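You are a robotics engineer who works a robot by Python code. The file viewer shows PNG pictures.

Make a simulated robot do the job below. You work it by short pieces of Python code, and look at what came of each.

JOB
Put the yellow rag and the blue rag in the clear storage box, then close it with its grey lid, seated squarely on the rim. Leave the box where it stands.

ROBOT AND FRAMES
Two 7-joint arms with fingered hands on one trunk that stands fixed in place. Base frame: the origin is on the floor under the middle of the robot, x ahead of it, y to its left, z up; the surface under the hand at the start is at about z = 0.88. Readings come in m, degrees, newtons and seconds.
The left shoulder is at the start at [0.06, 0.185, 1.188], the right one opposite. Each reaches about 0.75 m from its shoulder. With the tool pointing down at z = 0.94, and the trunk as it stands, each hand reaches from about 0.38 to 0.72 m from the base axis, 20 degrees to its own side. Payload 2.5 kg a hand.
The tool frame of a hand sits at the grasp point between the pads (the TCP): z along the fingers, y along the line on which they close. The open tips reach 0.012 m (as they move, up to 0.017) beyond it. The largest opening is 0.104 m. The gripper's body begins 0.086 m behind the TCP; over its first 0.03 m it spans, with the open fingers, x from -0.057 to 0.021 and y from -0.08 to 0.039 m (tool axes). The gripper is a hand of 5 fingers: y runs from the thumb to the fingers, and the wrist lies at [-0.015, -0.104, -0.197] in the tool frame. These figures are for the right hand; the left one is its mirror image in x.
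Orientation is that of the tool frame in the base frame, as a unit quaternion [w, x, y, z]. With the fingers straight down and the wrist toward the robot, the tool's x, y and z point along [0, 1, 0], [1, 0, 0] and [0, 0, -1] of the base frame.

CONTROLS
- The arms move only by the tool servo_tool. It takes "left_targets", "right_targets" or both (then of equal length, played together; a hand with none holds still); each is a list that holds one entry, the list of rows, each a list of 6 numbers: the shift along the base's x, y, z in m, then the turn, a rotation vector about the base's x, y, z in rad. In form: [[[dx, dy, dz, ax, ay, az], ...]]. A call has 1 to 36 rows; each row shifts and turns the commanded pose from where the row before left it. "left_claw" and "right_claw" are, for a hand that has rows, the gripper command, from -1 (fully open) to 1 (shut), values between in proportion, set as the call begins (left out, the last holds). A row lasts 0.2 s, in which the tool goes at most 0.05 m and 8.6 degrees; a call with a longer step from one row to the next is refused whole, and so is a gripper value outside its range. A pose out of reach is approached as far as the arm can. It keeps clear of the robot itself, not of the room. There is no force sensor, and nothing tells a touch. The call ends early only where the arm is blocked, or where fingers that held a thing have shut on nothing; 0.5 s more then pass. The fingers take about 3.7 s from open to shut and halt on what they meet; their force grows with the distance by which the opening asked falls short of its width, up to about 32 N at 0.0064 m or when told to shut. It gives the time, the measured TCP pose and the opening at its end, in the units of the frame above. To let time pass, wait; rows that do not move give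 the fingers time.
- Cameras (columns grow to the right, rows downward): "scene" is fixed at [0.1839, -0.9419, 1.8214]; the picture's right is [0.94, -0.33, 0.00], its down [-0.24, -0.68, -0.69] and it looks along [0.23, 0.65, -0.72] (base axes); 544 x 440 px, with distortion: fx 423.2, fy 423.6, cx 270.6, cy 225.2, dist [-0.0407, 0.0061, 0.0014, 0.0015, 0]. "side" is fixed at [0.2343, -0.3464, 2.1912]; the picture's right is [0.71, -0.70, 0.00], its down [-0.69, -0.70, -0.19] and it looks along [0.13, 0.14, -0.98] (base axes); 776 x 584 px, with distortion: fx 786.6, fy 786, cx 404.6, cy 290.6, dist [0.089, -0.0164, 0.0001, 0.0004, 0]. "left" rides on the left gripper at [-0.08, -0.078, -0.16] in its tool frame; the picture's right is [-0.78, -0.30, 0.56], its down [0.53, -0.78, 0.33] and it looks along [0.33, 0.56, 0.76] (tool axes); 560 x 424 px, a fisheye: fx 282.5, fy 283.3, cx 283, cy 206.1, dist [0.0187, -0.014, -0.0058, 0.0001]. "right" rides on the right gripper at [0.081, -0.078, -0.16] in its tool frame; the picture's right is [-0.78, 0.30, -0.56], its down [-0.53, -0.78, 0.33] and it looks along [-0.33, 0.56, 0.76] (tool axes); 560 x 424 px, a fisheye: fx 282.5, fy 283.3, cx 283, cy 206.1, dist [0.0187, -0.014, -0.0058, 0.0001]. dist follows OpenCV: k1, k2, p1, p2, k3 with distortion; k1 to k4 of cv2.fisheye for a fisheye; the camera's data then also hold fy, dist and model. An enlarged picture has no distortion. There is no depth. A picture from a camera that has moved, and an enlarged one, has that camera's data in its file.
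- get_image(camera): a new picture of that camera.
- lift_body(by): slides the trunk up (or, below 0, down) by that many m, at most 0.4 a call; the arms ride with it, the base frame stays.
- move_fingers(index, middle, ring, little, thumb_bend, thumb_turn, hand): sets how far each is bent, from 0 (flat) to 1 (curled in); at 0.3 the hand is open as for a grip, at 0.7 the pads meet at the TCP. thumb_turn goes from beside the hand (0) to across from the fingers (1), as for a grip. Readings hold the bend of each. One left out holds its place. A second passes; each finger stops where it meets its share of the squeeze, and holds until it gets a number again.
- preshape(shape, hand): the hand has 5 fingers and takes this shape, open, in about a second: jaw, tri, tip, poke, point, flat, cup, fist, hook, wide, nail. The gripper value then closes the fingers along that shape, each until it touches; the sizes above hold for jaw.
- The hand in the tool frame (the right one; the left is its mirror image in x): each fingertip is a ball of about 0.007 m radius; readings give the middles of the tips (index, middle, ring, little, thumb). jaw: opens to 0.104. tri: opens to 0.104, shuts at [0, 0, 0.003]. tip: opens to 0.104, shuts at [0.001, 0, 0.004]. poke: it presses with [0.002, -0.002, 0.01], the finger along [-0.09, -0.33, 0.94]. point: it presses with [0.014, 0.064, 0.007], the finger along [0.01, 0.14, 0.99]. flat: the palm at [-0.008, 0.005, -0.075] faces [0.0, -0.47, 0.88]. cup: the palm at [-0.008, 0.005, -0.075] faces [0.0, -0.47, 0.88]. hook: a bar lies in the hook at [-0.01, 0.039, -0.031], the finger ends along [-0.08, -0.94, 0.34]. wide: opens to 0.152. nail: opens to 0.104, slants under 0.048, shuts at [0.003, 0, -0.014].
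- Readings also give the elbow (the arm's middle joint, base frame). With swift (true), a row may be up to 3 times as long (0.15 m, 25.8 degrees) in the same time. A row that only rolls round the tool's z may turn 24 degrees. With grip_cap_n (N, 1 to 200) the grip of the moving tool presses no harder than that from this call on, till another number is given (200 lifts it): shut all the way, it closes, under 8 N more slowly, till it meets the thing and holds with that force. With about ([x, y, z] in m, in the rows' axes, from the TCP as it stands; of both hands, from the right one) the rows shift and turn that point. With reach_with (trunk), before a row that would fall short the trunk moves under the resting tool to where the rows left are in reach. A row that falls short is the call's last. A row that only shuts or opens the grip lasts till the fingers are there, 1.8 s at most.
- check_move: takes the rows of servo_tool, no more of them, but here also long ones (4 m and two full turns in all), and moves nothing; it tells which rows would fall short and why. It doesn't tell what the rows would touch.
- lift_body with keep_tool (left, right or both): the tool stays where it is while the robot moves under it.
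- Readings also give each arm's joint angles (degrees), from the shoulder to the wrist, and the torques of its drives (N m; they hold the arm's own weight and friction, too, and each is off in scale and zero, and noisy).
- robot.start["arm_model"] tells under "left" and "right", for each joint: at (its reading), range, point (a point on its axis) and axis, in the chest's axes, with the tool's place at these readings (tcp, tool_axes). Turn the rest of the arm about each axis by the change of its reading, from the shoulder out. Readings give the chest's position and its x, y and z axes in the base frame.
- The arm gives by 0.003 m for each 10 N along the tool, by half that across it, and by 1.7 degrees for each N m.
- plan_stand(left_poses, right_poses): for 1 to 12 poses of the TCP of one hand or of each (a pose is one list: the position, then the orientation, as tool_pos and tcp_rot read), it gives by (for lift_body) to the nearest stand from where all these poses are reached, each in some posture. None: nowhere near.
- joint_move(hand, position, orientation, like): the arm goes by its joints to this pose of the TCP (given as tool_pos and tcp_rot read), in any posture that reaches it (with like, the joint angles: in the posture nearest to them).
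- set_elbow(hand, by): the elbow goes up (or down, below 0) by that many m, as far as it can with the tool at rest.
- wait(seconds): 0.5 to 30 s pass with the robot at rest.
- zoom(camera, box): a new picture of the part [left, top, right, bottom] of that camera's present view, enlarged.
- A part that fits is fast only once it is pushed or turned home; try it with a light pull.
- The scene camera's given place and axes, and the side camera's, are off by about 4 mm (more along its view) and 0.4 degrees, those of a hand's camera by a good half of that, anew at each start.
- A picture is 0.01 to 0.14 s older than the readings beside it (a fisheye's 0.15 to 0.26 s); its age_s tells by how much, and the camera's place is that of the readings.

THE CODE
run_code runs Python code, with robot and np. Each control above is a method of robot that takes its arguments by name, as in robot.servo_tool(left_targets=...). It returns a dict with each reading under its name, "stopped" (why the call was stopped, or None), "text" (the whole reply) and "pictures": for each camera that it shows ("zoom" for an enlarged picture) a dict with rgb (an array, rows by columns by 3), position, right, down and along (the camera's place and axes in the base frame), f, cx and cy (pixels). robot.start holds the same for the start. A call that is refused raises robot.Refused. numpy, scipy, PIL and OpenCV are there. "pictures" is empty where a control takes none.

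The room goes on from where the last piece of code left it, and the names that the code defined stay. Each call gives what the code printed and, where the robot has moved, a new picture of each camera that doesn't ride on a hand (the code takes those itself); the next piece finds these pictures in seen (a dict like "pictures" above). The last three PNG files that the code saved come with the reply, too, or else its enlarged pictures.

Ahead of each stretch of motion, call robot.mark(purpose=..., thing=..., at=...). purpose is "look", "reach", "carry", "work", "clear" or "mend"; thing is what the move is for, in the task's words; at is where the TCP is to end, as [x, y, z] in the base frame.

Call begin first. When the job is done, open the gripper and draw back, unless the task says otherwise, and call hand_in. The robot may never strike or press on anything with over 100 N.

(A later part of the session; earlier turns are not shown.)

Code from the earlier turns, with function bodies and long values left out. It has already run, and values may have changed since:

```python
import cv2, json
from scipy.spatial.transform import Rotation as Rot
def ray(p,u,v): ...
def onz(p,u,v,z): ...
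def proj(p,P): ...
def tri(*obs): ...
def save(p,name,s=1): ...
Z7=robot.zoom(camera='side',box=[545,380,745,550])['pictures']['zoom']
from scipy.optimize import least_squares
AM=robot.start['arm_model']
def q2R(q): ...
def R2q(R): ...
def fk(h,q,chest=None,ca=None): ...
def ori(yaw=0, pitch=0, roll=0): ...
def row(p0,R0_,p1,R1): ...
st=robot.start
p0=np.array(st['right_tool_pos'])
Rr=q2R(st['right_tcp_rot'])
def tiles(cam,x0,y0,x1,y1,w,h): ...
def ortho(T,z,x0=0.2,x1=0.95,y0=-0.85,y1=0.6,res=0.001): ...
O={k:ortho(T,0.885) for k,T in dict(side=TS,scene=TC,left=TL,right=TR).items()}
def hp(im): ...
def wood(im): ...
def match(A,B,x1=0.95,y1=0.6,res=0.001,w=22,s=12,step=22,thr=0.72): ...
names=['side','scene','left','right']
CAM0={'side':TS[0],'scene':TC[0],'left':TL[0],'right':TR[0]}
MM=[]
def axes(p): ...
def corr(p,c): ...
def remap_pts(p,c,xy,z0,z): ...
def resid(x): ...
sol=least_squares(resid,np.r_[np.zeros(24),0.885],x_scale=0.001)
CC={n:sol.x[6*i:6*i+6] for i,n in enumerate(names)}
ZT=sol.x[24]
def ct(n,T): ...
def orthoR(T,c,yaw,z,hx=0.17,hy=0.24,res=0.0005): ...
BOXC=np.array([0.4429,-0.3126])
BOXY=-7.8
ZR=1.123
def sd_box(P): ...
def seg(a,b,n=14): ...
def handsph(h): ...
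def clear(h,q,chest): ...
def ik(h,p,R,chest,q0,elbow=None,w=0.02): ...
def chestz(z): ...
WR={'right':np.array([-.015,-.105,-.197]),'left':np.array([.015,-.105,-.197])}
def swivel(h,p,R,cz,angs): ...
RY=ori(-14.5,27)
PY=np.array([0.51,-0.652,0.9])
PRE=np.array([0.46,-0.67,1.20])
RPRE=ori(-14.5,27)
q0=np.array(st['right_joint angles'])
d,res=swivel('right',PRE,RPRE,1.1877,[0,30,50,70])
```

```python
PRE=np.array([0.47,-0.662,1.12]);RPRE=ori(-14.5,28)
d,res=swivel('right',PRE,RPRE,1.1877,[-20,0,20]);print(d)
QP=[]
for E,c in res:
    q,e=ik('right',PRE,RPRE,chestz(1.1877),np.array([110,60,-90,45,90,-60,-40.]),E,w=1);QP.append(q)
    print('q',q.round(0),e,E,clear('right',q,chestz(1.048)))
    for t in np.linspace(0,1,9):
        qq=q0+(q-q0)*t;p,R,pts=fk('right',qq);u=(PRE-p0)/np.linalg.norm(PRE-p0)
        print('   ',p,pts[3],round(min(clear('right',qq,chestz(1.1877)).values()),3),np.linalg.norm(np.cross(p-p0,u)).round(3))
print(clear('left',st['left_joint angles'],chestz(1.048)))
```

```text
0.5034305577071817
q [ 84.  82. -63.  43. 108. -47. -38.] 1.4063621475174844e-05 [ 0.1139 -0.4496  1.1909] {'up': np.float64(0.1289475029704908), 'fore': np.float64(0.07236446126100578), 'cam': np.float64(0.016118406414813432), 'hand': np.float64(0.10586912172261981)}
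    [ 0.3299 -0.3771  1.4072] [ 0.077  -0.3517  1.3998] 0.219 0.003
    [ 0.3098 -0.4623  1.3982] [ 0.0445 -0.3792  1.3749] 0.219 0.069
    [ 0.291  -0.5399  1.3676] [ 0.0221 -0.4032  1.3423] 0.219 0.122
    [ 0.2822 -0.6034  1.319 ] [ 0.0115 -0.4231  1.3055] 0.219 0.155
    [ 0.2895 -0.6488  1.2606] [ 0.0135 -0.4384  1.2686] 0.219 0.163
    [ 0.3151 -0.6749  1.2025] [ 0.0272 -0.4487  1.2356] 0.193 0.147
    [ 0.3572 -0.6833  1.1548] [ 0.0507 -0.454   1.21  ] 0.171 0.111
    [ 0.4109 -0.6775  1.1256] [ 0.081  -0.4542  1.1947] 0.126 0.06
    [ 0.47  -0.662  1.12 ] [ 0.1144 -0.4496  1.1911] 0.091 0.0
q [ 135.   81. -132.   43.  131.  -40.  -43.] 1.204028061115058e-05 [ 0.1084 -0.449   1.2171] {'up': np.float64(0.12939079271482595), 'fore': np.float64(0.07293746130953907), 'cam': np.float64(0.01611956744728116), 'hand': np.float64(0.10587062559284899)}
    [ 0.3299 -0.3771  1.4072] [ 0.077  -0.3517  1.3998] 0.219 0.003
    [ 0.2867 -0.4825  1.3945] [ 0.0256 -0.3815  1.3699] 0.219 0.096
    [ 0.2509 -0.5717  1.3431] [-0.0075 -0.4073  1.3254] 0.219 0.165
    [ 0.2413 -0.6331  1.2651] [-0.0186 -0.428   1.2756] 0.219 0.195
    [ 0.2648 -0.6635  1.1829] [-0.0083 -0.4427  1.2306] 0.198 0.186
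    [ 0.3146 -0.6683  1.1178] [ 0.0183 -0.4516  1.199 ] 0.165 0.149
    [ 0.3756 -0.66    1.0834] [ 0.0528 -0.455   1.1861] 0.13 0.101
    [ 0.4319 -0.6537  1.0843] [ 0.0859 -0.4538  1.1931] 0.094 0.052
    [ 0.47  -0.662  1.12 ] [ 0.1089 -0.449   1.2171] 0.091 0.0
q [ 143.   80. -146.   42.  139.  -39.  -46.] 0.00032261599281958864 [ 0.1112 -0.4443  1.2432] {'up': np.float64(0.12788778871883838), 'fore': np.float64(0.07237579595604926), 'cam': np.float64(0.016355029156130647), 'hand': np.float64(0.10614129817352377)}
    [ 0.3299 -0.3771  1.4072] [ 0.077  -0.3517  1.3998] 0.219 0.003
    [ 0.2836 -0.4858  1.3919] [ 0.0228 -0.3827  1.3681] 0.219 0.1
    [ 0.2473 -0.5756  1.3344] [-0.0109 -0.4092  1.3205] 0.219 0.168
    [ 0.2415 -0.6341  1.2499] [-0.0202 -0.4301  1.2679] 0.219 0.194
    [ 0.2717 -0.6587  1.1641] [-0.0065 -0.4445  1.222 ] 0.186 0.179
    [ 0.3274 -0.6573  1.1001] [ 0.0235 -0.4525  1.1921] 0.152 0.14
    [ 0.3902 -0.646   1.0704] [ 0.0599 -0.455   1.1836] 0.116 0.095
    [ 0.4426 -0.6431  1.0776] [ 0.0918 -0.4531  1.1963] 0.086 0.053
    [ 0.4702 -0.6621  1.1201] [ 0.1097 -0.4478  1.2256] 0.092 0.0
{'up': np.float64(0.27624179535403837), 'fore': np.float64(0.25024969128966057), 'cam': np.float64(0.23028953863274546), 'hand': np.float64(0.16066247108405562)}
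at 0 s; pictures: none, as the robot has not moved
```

```python
def show(r,hs=('right',)):
    global st
    st=r;print('stopped',r['stopped'],'t',r['clock'],'chest',r['chest position'])
    for h in hs:
        print(h,r[h+'_tool_pos'],r[h+'_tcp_rot'],'gap',r[h+'_finger_gap'],'q',r[h+'_joint angles'],'elbow',r[h+'_elbow'],'tq',r[h+'_joint torques'],'bend',r[h+'_bend'])
        print('  clear',{k:round(float(v),3) for k,v in clear(h,r[h+'_joint angles'],r['chest position']).items()})
def fl(a): return [float(x) for x in a]
PRE=np.array([0.468,-0.67,1.12])
robot.mark(purpose='reach',thing='yellow rag',at=[0.51,-0.652,0.9])
r=robot.joint_move(hand='right',position=fl(PRE),orientation=R2q(RPRE),like=fl(QP[0]));show(r)
c=clear('right',r['right_joint angles'],chestz(1.048));print(c)
if r['stopped'] is None and min(c.values())>0.012:
    r=robot.lift_body(by=float(1.048-r['chest position'][2]));show(r)
R1=robot.get_image(camera='right')['pictures']['right'];save(R1,'a.png',2)
```

```text
stopped None t 4.1 chest [0.0032, -0.003, 1.19]
right [0.4674, -0.6701, 1.1201] [0.192, 0.768, 0.594, 0.147] gap 0.104 q [76.7, 82.3, -52.5, 42.0, 106.1, -48.4, -38.7] elbow [0.1122, -0.4514, 1.1912] tq [5.26, 1.84, 3.08, 1.58, 0.38, 1.16, 0.04] bend [0.3, 0.3, 0.3, 0.3, 0.3, 0.97]
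  clear {'up': 0.137, 'fore': 0.111, 'cam': 0.096, 'hand': 0.136}
{'up': np.float64(0.13080157498330452), 'fore': np.float64(0.0771147821215026), 'cam': np.float64(0.02104972516241511), 'hand': np.float64(0.11124689145920802)}
stopped None t 6.4 chest [0.0029, -0.0026, 1.0454]
right [0.4678, -0.6691, 0.9777] [0.191, 0.768, 0.594, 0.147] gap 0.104 q [81.8, 82.3, -58.4, 41.8, 107.1, -48.3, -38.7] elbow [0.114, -0.4518, 1.0487] tq [4.37, 1.54, 2.66, 1.5, 0.42, 1.33, 0.04] bend [0.3, 0.3, 0.3, 0.3, 0.3, 0.97]
  clear {'up': 0.131, 'fore': 0.077, 'cam': 0.021, 'hand': 0.112}
at 6 s; pictures: scene, side, a.png
```

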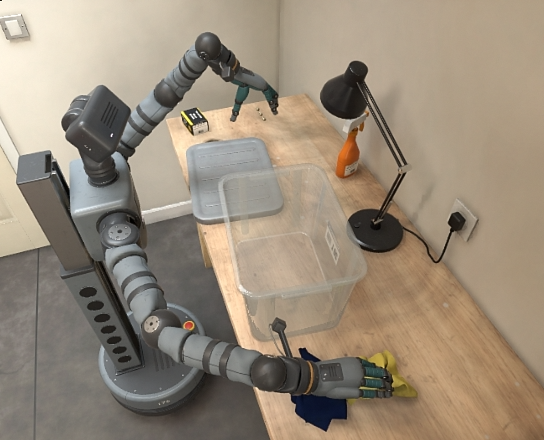

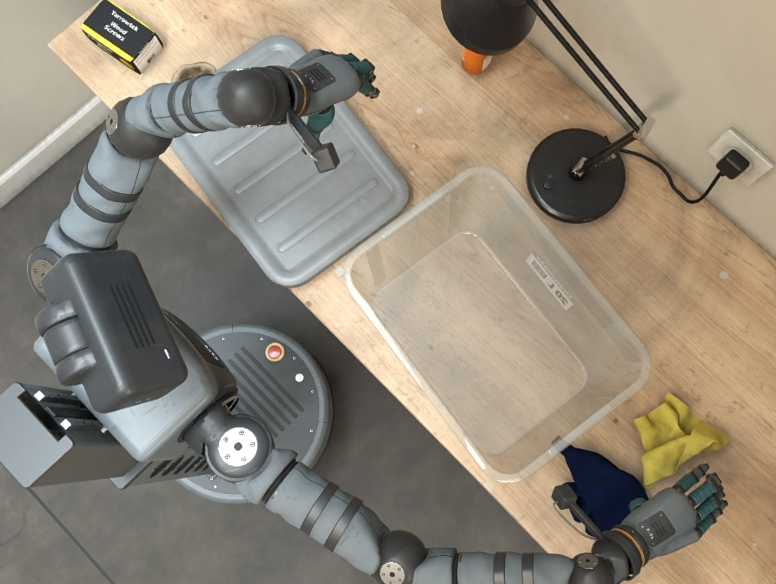

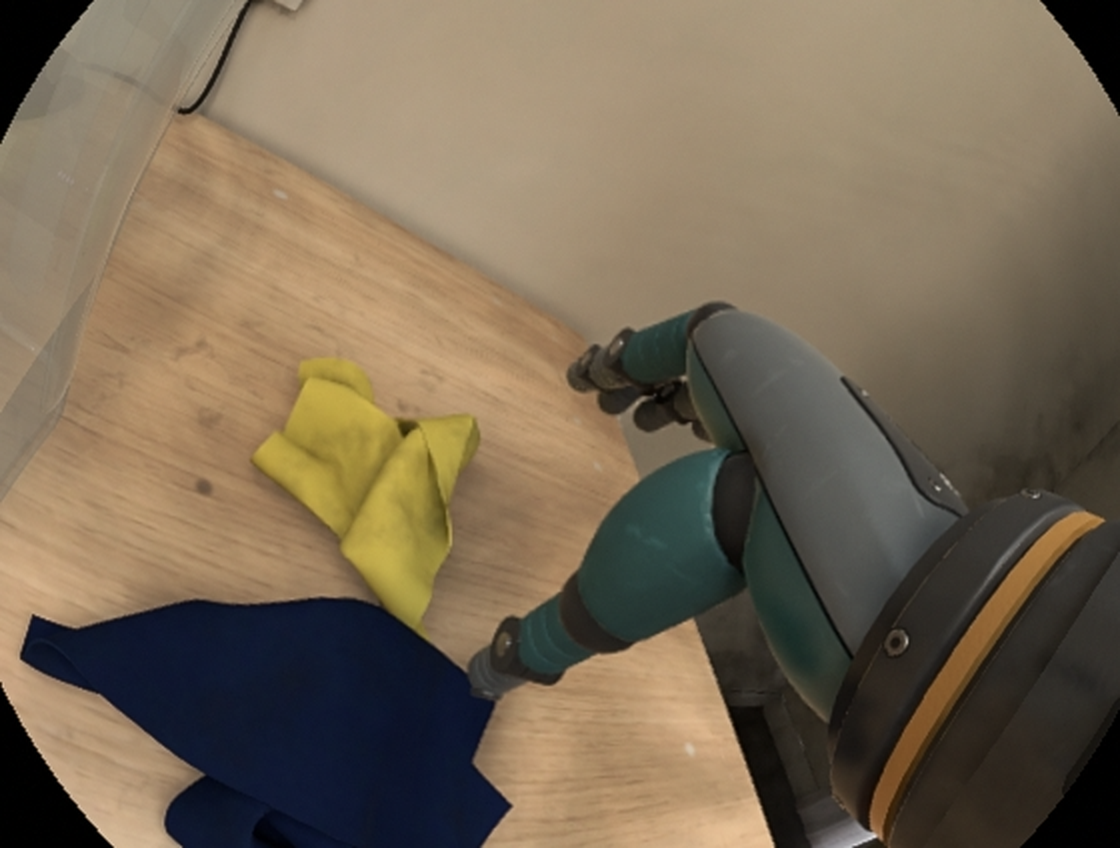

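```python
TR1=tiles('right',20,70,280,310,150,130)
def addview(n,T,refs=('side','scene')):
    o=ortho(T,0.885)
    for a in refs:
        m=match(O[a],o);print(a,n,len(m),np.median(m[:,2:]-m[:,:2],0) if len(m) else '')
        MM.append((a,CAM0[a],n,T[0],m,0.885))
    return o
def solve():
    global sol,CC,ZT
    sol=least_squares(resid,sol.x,x_scale=0.001)
    CC={n:sol.x[6*i:6*i+6] for i,n in enumerate(names)};ZT=sol.x[24]
    print(CC,ZT,np.sqrt(np.diag(np.linalg.inv(sol.jac.T@sol.jac)))[24],np.median(abs(sol.fun))*.0005)
o=addview('right',TR1);solve()
print(tri((corr(Z7,CC['side']),493/1.3,345/1.3),(corr(R1,CC['right']),343/2,548/2)))
print(tri((corr(Z7,CC['side']),380/1.3,184/1.3),(corr(R1,CC['right']),204/2,487/2)))
Z=robot.zoom(camera='side',box=[480,400,740,584])['pictures']['zoom']
im=Z['rgb'].copy();R=q2R(st['right_tcp_rot']);S=handsph('right');Zc=corr(Z,CC['side'])
for s in S:
    P=R.apply(s[:3])+st['right_tool_pos'];u=proj(Zc,P)[0];cv2.circle(im,(int(u[0]),int(u[1])),int(s[3]*Z['f']/((P-Z['position'])@Z['along'])),(255,0,0),1)
save(im,'a.png',1.3);save(o[:,900:],'b.png')
```

```text
side right 74 [ 0.0003 -0.002 ]
scene right 132 [-0.0013 -0.0028]
{'side': array([ 0.0043, -0.0021, -0.0034, -0.0014, -0.001 ,  0.0006]), 'scene': array([-0.0001, -0.0021,  0.0005, -0.0041,  0.0037,  0.0032]), 'left': array([-0.0004, -0.0041,  0.0011, -0.0021,  0.0023,  0.0022]), 'right': array([ 0.0009, -0.0007,  0.0001, -0.0011,  0.0017, -0.0034])} 0.883564880095475 0.0006818458375931516 9.45412875756996e-05
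(array([ 0.4921, -0.6266,  0.8978]), [0.0008404662730831257, 0.0008404662730831019])
(array([ 0.5084, -0.5632,  0.8832]), [0.0002733419494482211, 0.0002733419494483182])
at 6 s; pictures: a.png, b.png
```

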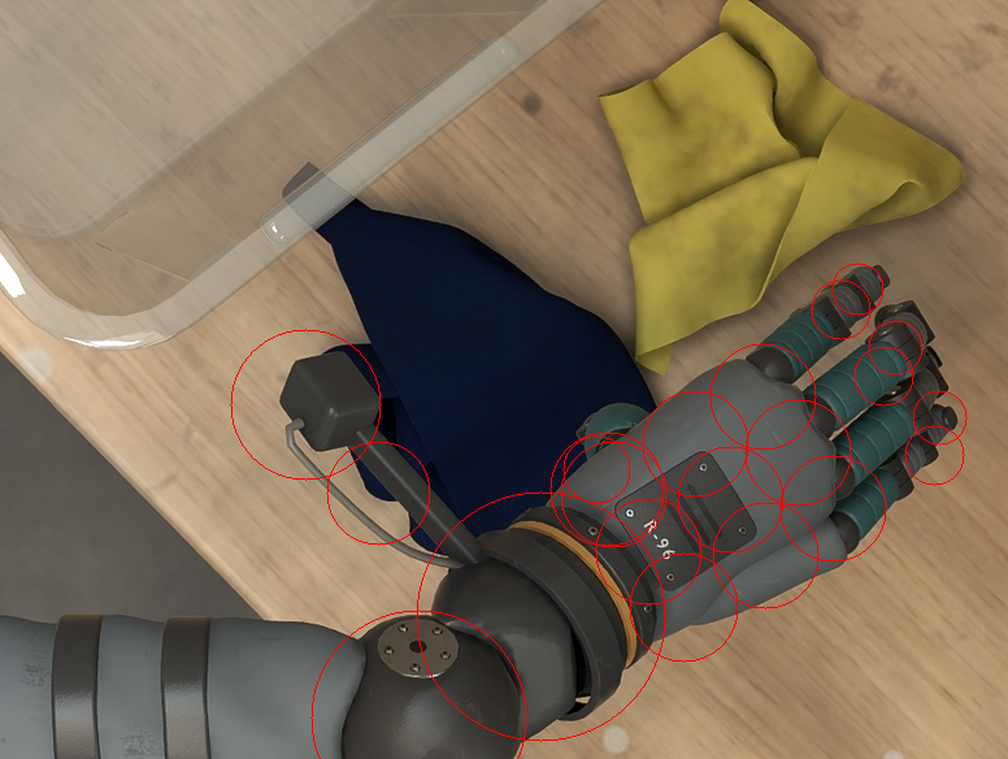

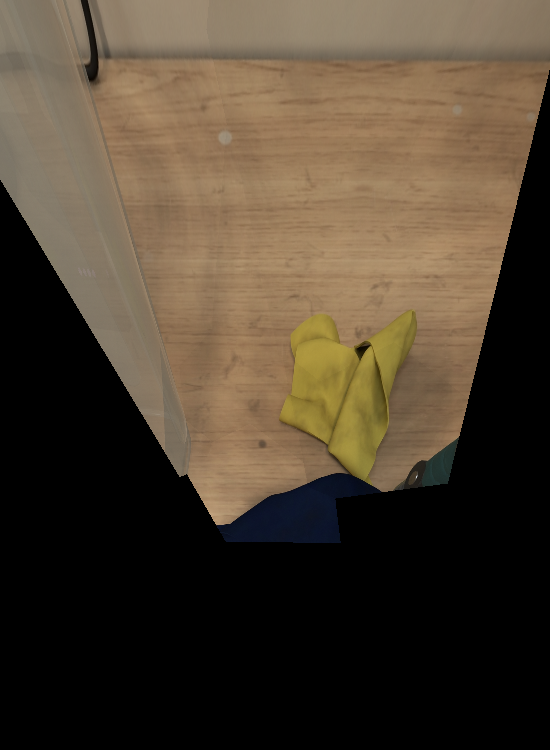

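```python
from scipy.spatial.transform import Slerp
from scipy.interpolate import BSpline
def pose(h): return np.array(st[h+'_tool_pos']),q2R(st[h+'_tcp_rot'])
def ease(n,a=0.25):
    t=np.linspace(0,1,2001);v=np.minimum(1,np.minimum(t,1-t)/a);s=np.cumsum(v);s=(s-s[0])/(s[-1]-s[0]);return np.interp(np.linspace(0,1,n+1),t,s)
def curve(pts,Rs,n):
    pts=np.array(pts,float);k=min(2,len(pts)-1);m=len(pts)
    kn=np.r_[[0]*k,np.linspace(0,1,m-k+1),[1]*k]
    rv=np.array([(R*Rs[0].inv()).as_rotvec() for R in Rs])
    B=BSpline(kn,np.c_[pts,rv],k);u=np.linspace(0,1,1001);Y=B(u);D=np.diff(Y,axis=0)
    L=np.r_[0,np.cumsum(np.sqrt((D[:,:3]**2).sum(1)+(0.3*D[:,3:]**1).__pow__(2).sum(1))+1e-12)]
    Y=B(np.interp(ease(n)*L[-1],L,u))
    return [(y[:3],Rot.from_rotvec(y[3:])*Rs[0]) for y in Y]
def rows(path): return [row(*a,*b) for a,b in zip(path[:-1],path[1:])]
def handclear(h,path):
    S=handsph(h);return np.array([(sd_box(R.apply(S[:,:3])+p)-S[:,3]).min() for p,R in path])
p,R=pose('right');RY=ori(-14.5,28);PY=np.array([0.517,-0.652,0.922])
path=curve([p,[0.503,-0.660,0.962],PY],[R,RY,RY],8);print(handclear('right',path))
ck=robot.check_move(right_targets=[rows(path)+[[0,0,-.022,0,0,0]]])['text'];print(ck)
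if 'every row' in ck:
    r=robot.servo_tool(right_targets=[rows(path)],right_claw=-0.35);show(r);print(r['right_fingertips'])
    p,R=pose('right');print(R.apply(r['right_fingertips'])+p)
    R2=robot.zoom(camera='right',box=[130,140,390,360])['pictures']['zoom'];save(R2,'a.png',1.6)
    save(robot.zoom(camera='scene',box=[280,300,450,440])['pictures']['zoom'],'b.png',1.6)
```

```text
[0.0234 0.0225 0.0204 0.0193 0.0209 0.0185 0.0155 0.0136 0.013 ]
every row is in reach
right fingertips at the last pose, as now bent (base frame): [[0.57, -0.66, 0.925], [0.567, -0.677, 0.925], [0.561, -0.693, 0.928], [0.547, -0.705, 0.944], [0.468, -0.64, 0.871]]
stopped None t 8.3 chest [0.0034, -0.0025, 1.0454]
right [0.5163, -0.6539, 0.9211] [0.191, 0.768, 0.594, 0.147] gap 0.0687 q [72.7, 74.4, -57.3, 36.7, 112.2, -39.2, -42.4] elbow [0.1489, -0.4406, 1.0293] tq [5.94, 2.67, 2.82, 1.54, 0.35, 1.14, 0.05] bend [0.43, 0.43, 0.43, 0.43, 0.44, 0.99]
  clear {'up': 0.104, 'fore': 0.05, 'cam': 0.012, 'hand': 0.097}
[[0.0059, 0.0423, 0.004], [-0.0121, 0.0422, 0.0037], [-0.027, 0.0436, -0.0003], [-0.0421, 0.0447, -0.0138], [-0.0002, -0.0432, 0.0031]]
[[ 0.5558 -0.6581  0.9373]
 [ 0.551  -0.6754  0.9376]
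 [ 0.5467 -0.6897  0.9418]
 [ 0.5377 -0.7029  0.9542]
 [ 0.4807 -0.6449  0.8982]]
at 8 s; pictures: scene, side, a.png, b.png
```

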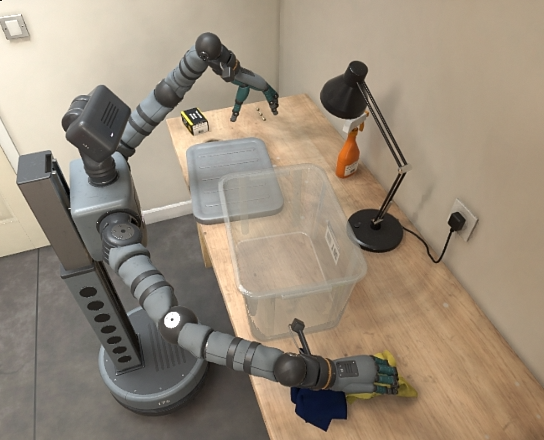

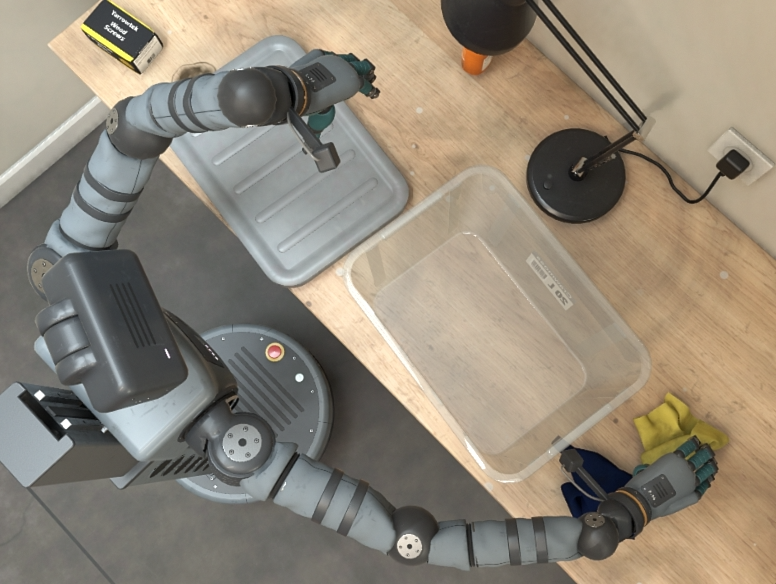

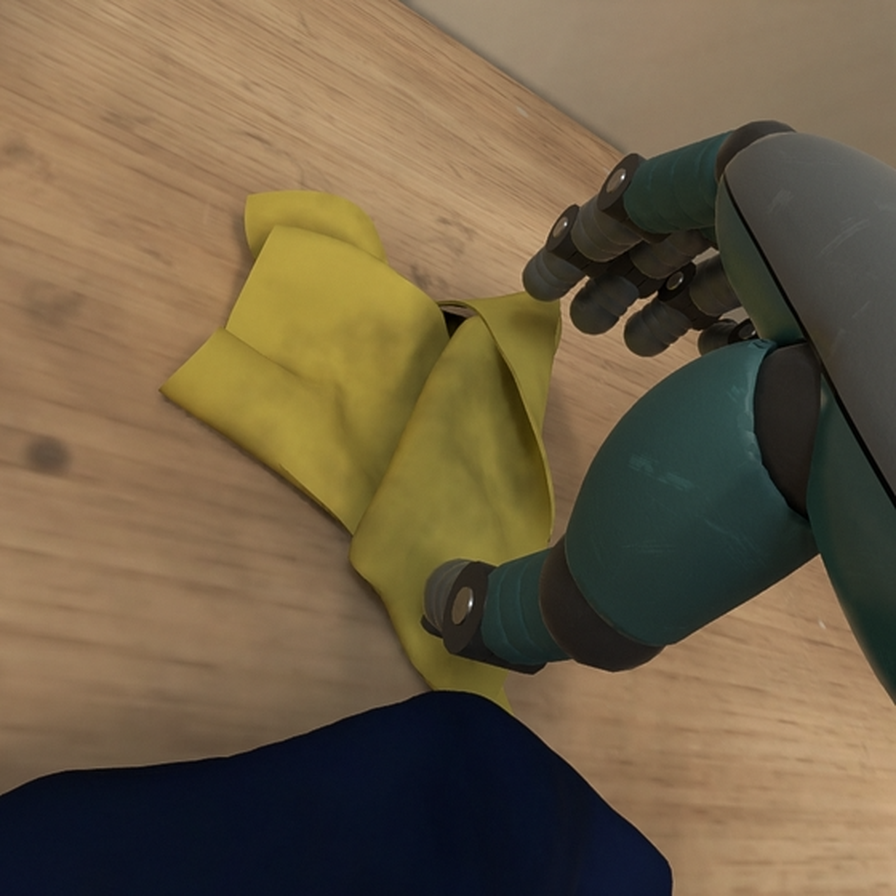

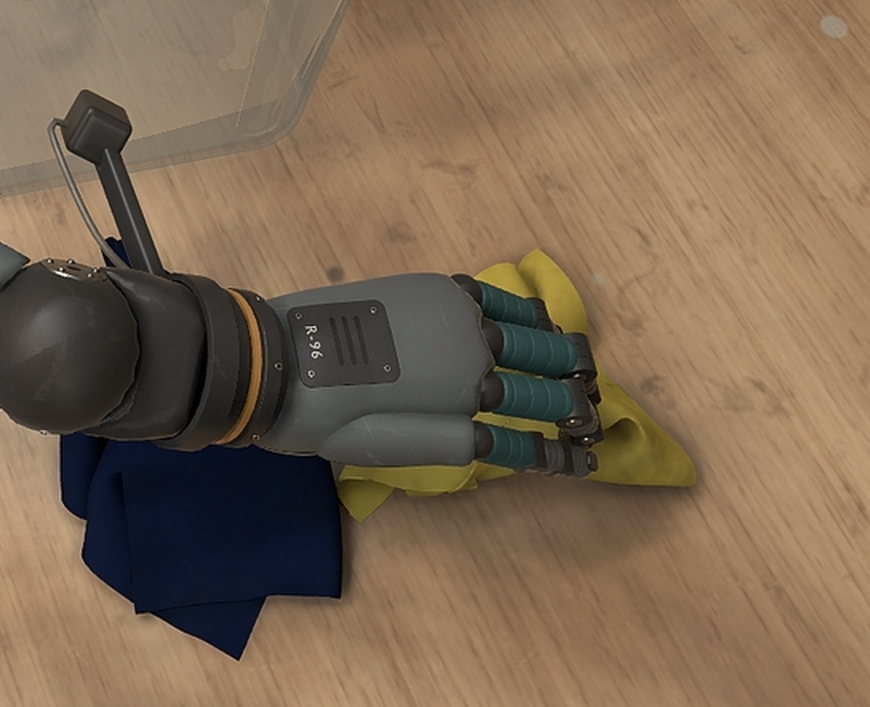

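```python
rw=[[0,0.0002,-0.0205/11,0,0,0]]*11+[[0]*6]*4
r=robot.servo_tool(right_targets=[rw],right_claw=1);show(r);print(r['right_fingertips'])
p,R=pose('right');print(R.apply(r['right_fingertips'])+p)
R2=robot.zoom(camera='right',box=[130,140,390,360])['pictures']['zoom'];save(R2,'a.png',1.6)
save(robot.zoom(camera='scene',box=[280,300,450,440])['pictures']['zoom'],'b.png',1.6)
```

```text
stopped None t 11.8 chest [0.0033, -0.0025, 1.0453]
right [0.5165, -0.6499, 0.9012] [0.19, 0.768, 0.594, 0.148] gap 0.0 q [66.7, 75.0, -56.0, 38.5, 116.5, -35.8, -44.0] elbow [0.1453, -0.4428, 1.0229] tq [5.85, 4.22, 2.83, 1.83, 0.28, 0.9, 0.09] bend [0.7, 0.71, 0.72, 0.72, 0.7, 1.0]
  clear {'up': 0.109, 'fore': 0.052, 'cam': 0.01, 'hand': 0.099}
[[0.0076, 0.0034, 0.0046], [-0.0118, 0.0003, 0.0042], [-0.0269, -0.0007, 0.0007], [-0.0431, 0.0023, -0.0113], [0.0005, -0.0054, 0.0033]]
[[ 0.5234 -0.6438  0.8987]
 [ 0.5157 -0.6619  0.8976]
 [ 0.5095 -0.6759  0.9002]
 [ 0.5025 -0.6908  0.9122]
 [ 0.5135 -0.6486  0.8958]]
at 12 s; pictures: scene, side, a.png, b.png
```

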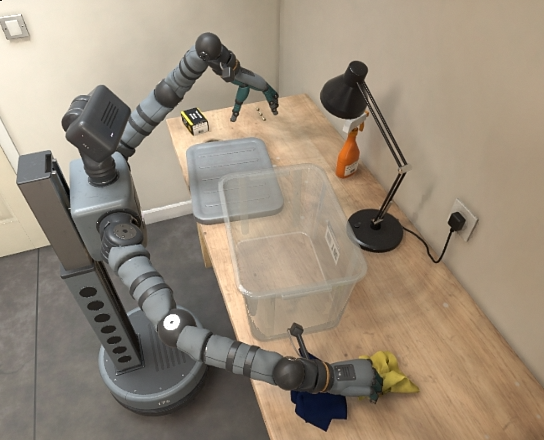

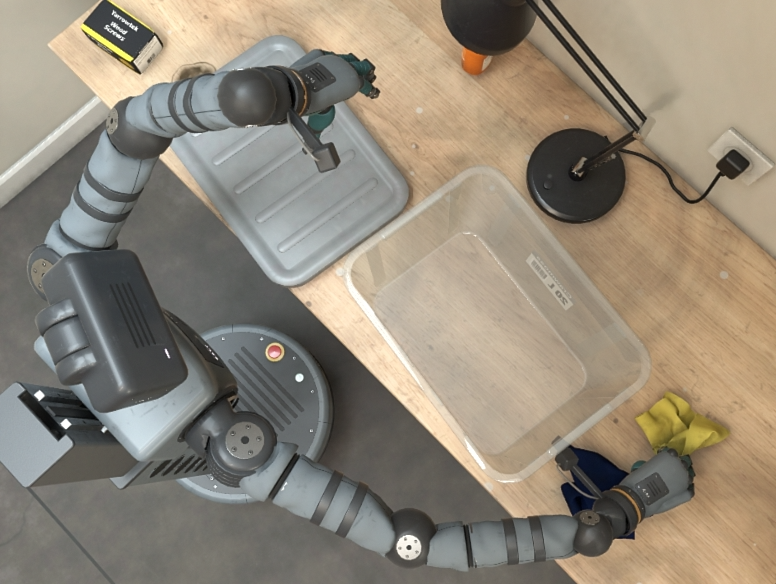

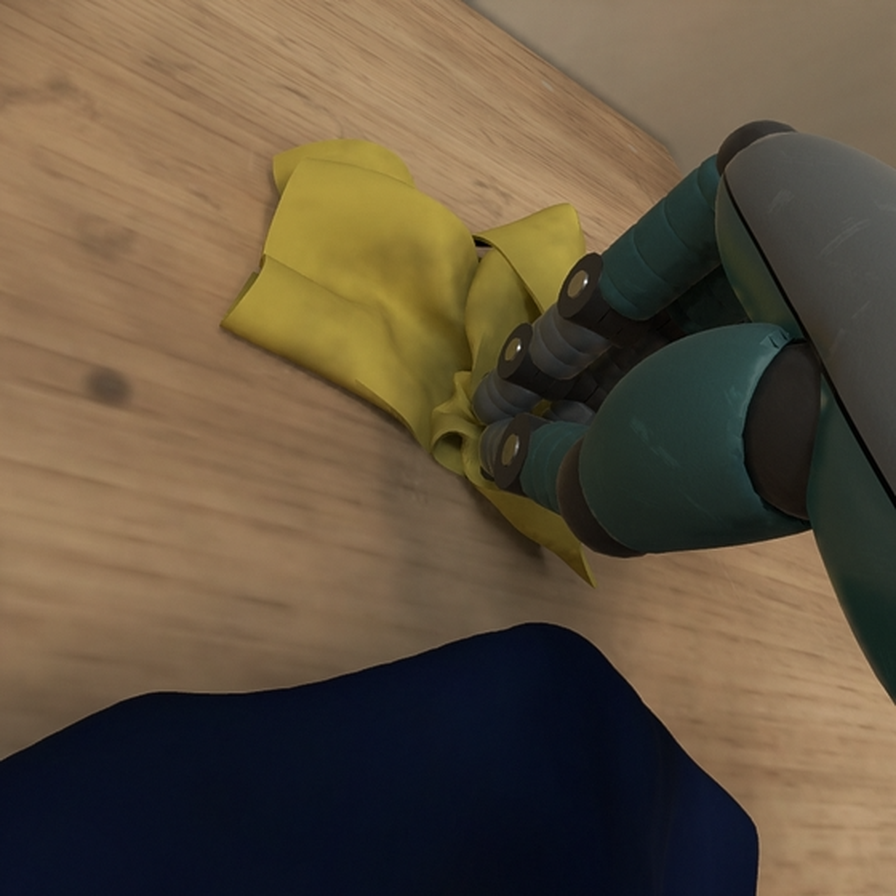

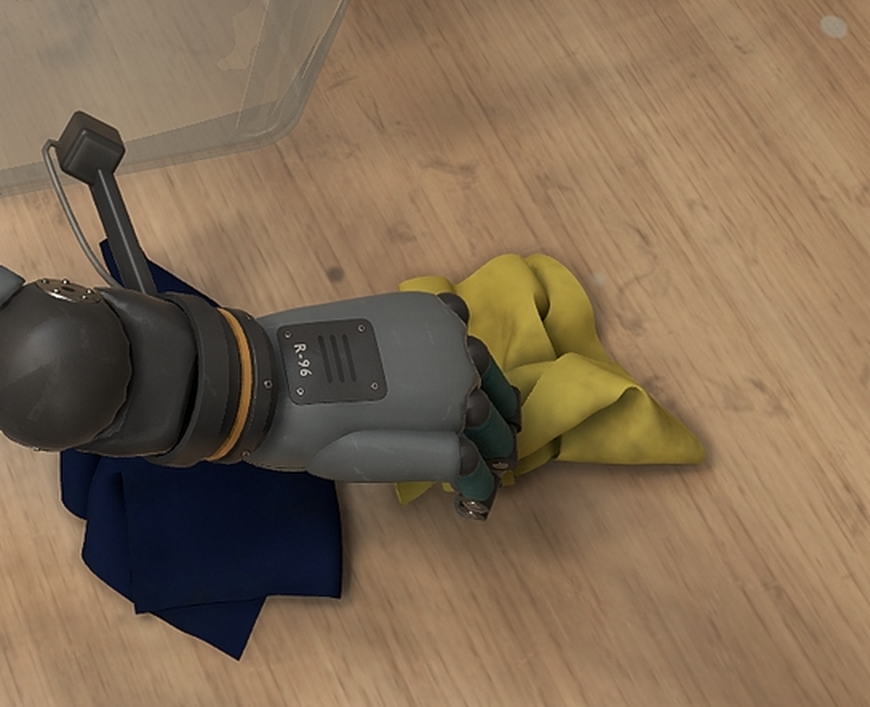

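```python
p,R=pose('right')
path=curve([p,[0.512,-0.655,0.94],[0.50,-0.672,0.99],[0.50,-0.668,1.06]],[R,ori(-14.5,29),ori(-14,37),ori(-15,38)],12);print(handclear('right',path))
ck=robot.check_move(right_targets=[rows(path)])['text'];print(ck)
if 'every row' in ck:
    robot.mark(purpose='carry',thing='yellow rag',at=[0.47,-0.29,1.08])
    r=robot.servo_tool(right_targets=[rows(path)]);show(r)
    R2=robot.get_image(camera='right')['pictures']['right'];save(R2,'a.png',1.6)
```

```text
[0.0121 0.0124 0.0134 0.0155 0.0188 0.0229 0.0234 0.0192 0.0173 0.0166
 0.0162 0.018  0.019 ]
every row is in reach
right fingertips at the last pose, as now bent (base frame): [[0.503, -0.663, 1.057], [0.502, -0.682, 1.057], [0.494, -0.695, 1.059], [0.484, -0.709, 1.071], [0.502, -0.671, 1.06]]
stopped None t 15.0 chest [0.0033, -0.0026, 1.0454]
right [0.5004, -0.6692, 1.06] [0.259, 0.749, 0.576, 0.199] gap 0.0 q [92.8, 74.6, -49.8, 34.8, 96.2, -49.7, -40.6] elbow [0.1461, -0.4405, 1.0645] tq [5.82, -1.15, 2.34, 3.18, 0.38, 1.27, 0.05] bend [0.71, 0.7, 0.72, 0.72, 0.73, 1.0]
  clear {'up': 0.096, 'fore': 0.054, 'cam': 0.019, 'hand': 0.104}
at 15 s; pictures: scene, side, a.png
```

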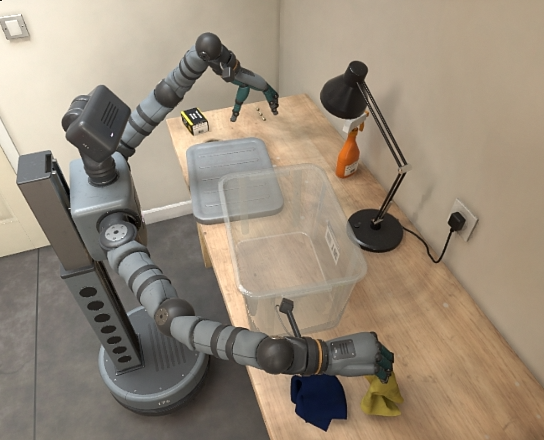

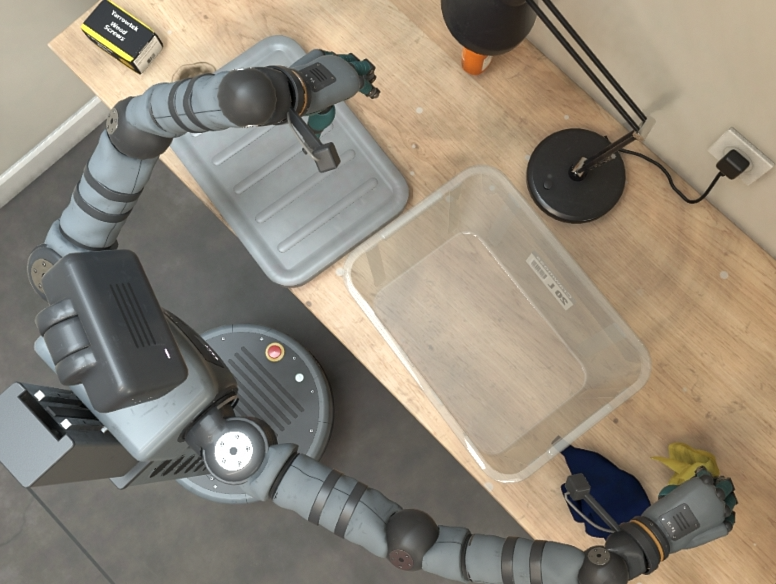

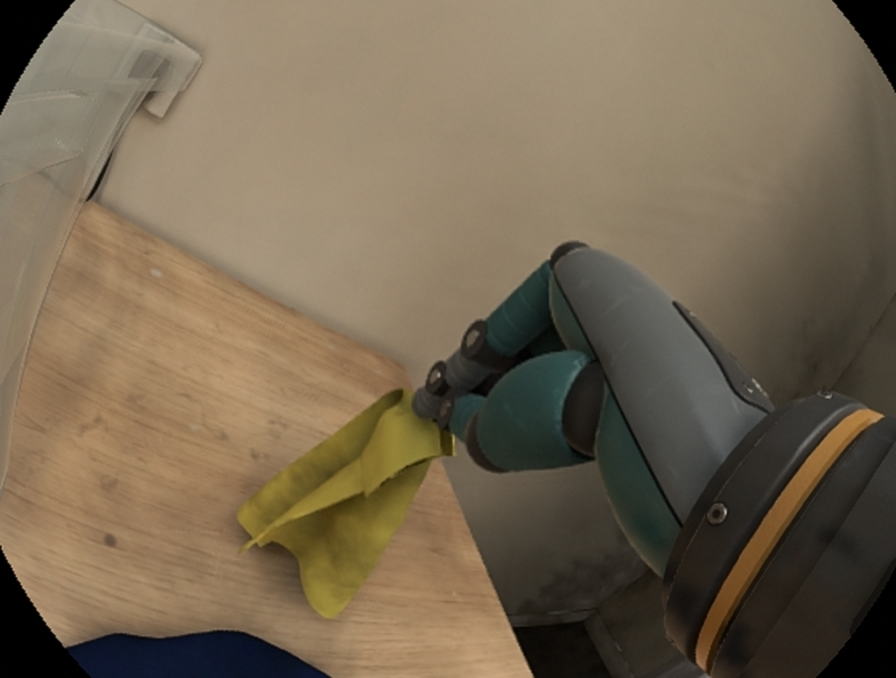

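```python
r=robot.lift_body(by=0.13);show(r)
R2=robot.get_image(camera='right')['pictures']['right'];save(R2,'a.png',2)
Z=robot.zoom(camera='scene',box=[310,290,470,420])['pictures']['zoom'];save(Z,'b.png',1.6)
```

```text
stopped None t 20.3 chest [0.0045, -0.0029, 1.1763]
right [0.5009, -0.6687, 1.1902] [0.26, 0.748, 0.577, 0.2] gap 0.0 q [94.4, 75.2, -53.9, 35.2, 98.7, -48.8, -40.6] elbow [0.1412, -0.4417, 1.1964] tq [6.08, -1.36, 2.31, 2.83, 0.31, 1.12, 0.08] bend [0.72, 0.7, 0.72, 0.72, 0.73, 1.0]
  clear {'up': 0.11, 'fore': 0.1, 'cam': 0.131, 'hand': 0.148}
at 21 s; pictures: scene, side, a.png, b.png
```

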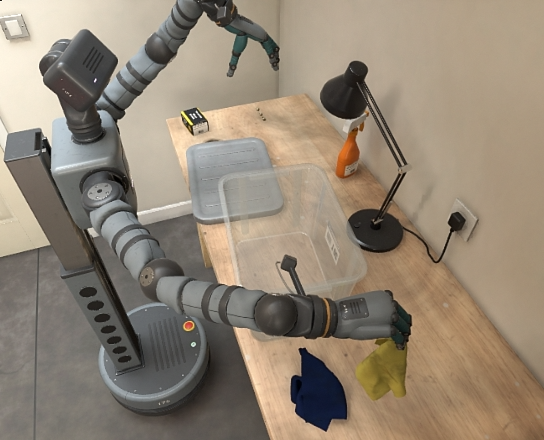

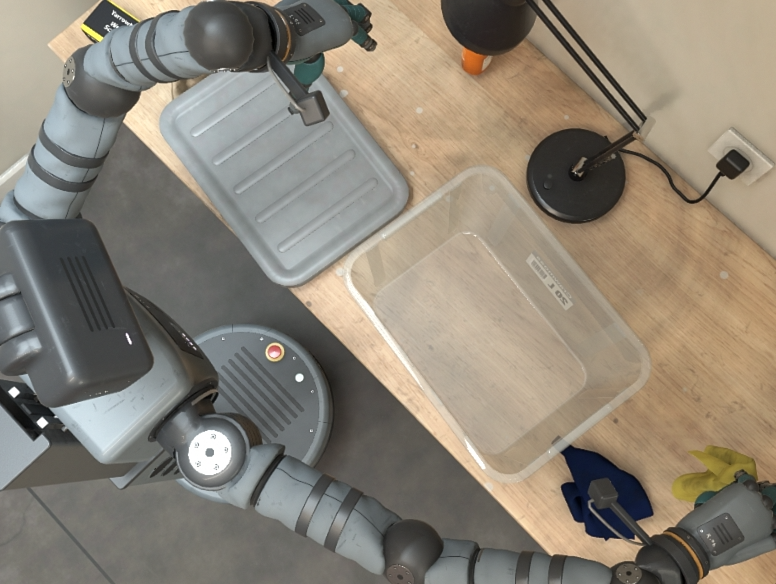

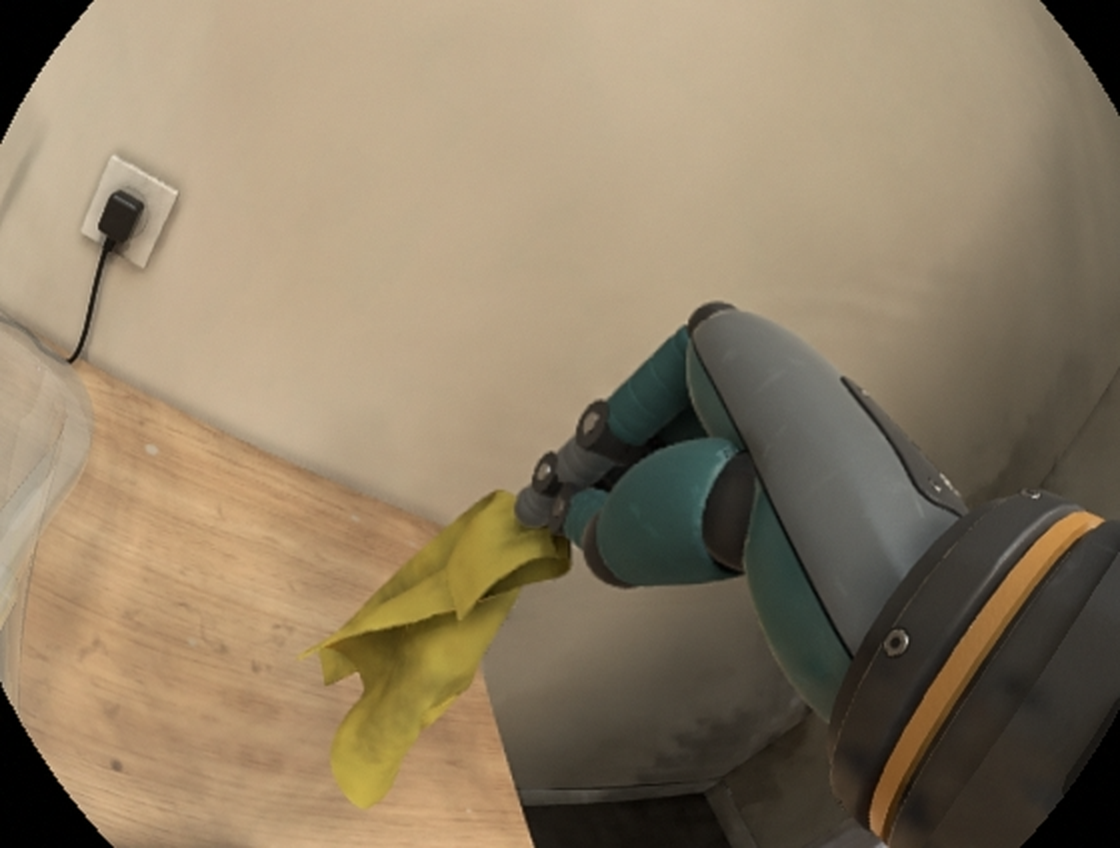

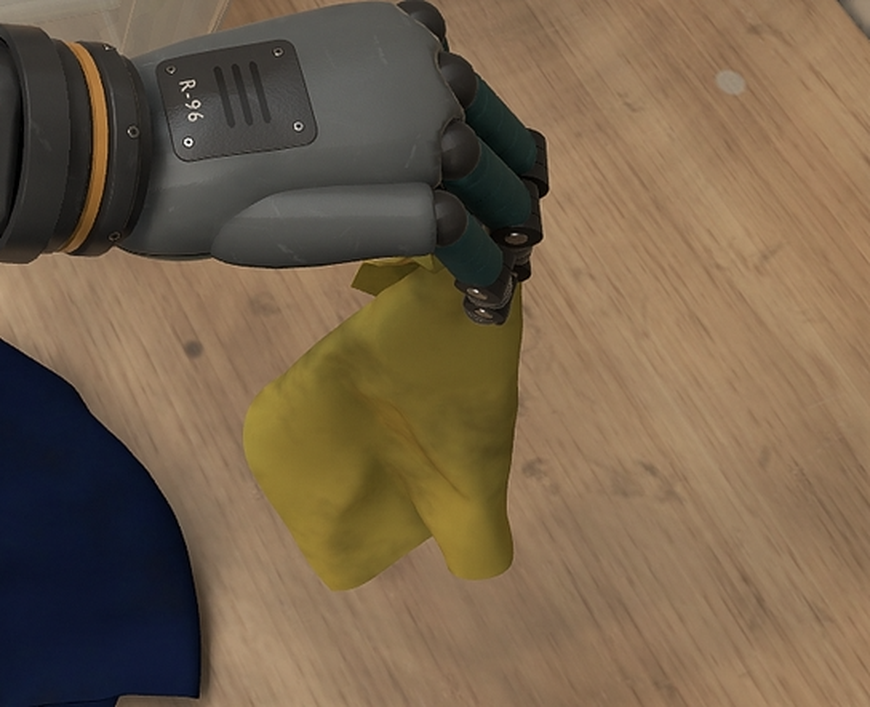

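```python
print(tri((corr(Z,CC['scene']),340/1.6,590/1.6),(corr(R2,CC['right']),425/2,728/2)),tri((corr(Z,CC['scene']),245/1.6,440/1.6),(corr(R2,CC['right']),365/2,806/2)))
p,R=pose('right');PD=np.array([0.465,-0.29,1.05]);RDp=ori(-10,3)
print(swivel('right',PD,RDp,1.176,[-90,-60,-30,0,30]))
path=curve([p,[0.485,-0.625,1.385],[0.465,-0.45,1.41],[0.465,-0.29,1.37],PD],[R,ori(-16,38),ori(-14,25),ori(-10,10),RDp],30);print(np.array([a for a,b in path]))
ck=robot.check_move(right_targets=[rows(path)])['text'];print(ck)
```

```text
(array([ 0.4873, -0.7123,  1.0304]), [0.021228070359596233, 0.02122807035959609]) (array([ 0.456 , -0.6643,  1.0426]), [0.0007533958919516764, 0.0007533958919518392])
(np.float64(0.31263977981025504), [(array([ 0.2579, -0.2531,  1.0043]), np.float64(-0.03163609025357531)), (array([ 0.2175, -0.351 ,  1.032 ]), np.float64(-0.016603724385058197)), (array([ 0.1768, -0.4189,  1.1078]), np.float64(0.020774565802586076)), (array([ 0.1467, -0.4384,  1.2112]), np.float64(0.07119084645813185)), (array([ 0.1351, -0.4044,  1.3147]), np.float64(0.08323474294114211))])
[[ 0.5009 -0.6687  1.1902]
 [ 0.5007 -0.6682  1.1926]
 [ 0.5001 -0.6665  1.1997]
 [ 0.4991 -0.6636  1.2116]
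 [ 0.4977 -0.6593  1.2281]
 [ 0.4959 -0.6532  1.2491]
 [ 0.4935 -0.6448  1.2744]
 [ 0.4906 -0.633   1.3036]
 [ 0.487  -0.6167  1.3352]
 [ 0.4831 -0.5955  1.3641]
 [ 0.4789 -0.5686  1.3865]
 [ 0.4749 -0.5364  1.3977]
 [ 0.4714 -0.5028  1.4012]
 [ 0.4686 -0.4693  1.4023]
 [ 0.4666 -0.436   1.4009]
 [ 0.4654 -0.4031  1.3968]
 [ 0.465  -0.3709  1.3902]
 [ 0.465  -0.3434  1.3726]
 [ 0.465  -0.3255  1.3431]
 [ 0.465  -0.3138  1.3098]
 [ 0.465  -0.3058  1.275 ]
 [ 0.465  -0.3001  1.2395]
 [ 0.465  -0.2961  1.2036]
 [ 0.465  -0.2933  1.1682]
 [ 0.465  -0.2917  1.1369]
 [ 0.465  -0.2908  1.1103]
 [ 0.465  -0.2903  1.0886]
 [ 0.465  -0.2901  1.0717]
 [ 0.465  -0.29    1.0596]
 [ 0.465  -0.29    1.0524]
 [ 0.465  -0.29    1.05  ]]
every row is in reach
right fingertips at the last pose, as now bent (base frame): [[0.462, -0.284, 1.049], [0.465, -0.304, 1.045], [0.459, -0.317, 1.05], [0.458, -0.333, 1.063], [0.468, -0.293, 1.051]]
at 24 s; pictures: scene, side
```

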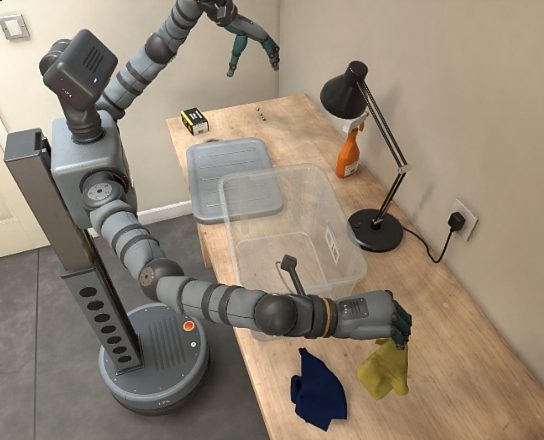

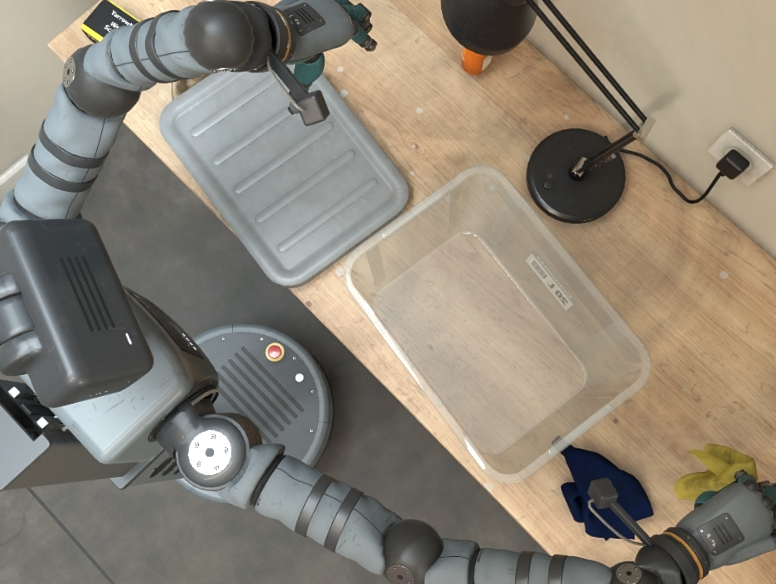

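```python
path=curve([p,[0.485,-0.625,1.365],[0.465,-0.45,1.385],[0.465,-0.29,1.35],PD+[0,0,0.06]],[R,ori(-16,38),ori(-14,25),ori(-10,10),RDp],27)
r=robot.servo_tool(right_targets=[rows(path)]);show(r)
R2=robot.get_image(camera='right')['pictures']['right'];save(R2,'a.png',1.6)
```

```text
stopped None t 31.0 chest [0.0041, -0.0002, 1.1751]
right [0.4642, -0.2905, 1.1102] [0.019, 0.767, 0.642, 0.014] gap 0.0 q [98.2, 69.8, -70.7, 111.5, 71.4, -88.7, 48.5] elbow [0.1705, -0.4314, 1.1989] tq [6.09, -1.61, 3.73, -0.23, -0.45, 0.76, 0.09] bend [0.7, 0.72, 0.71, 0.71, 0.77, 1.0]
  clear {'up': 0.091, 'fore': 0.085, 'cam': 0.134, 'hand': 0.003}
at 31 s; pictures: scene, side, a.png
```

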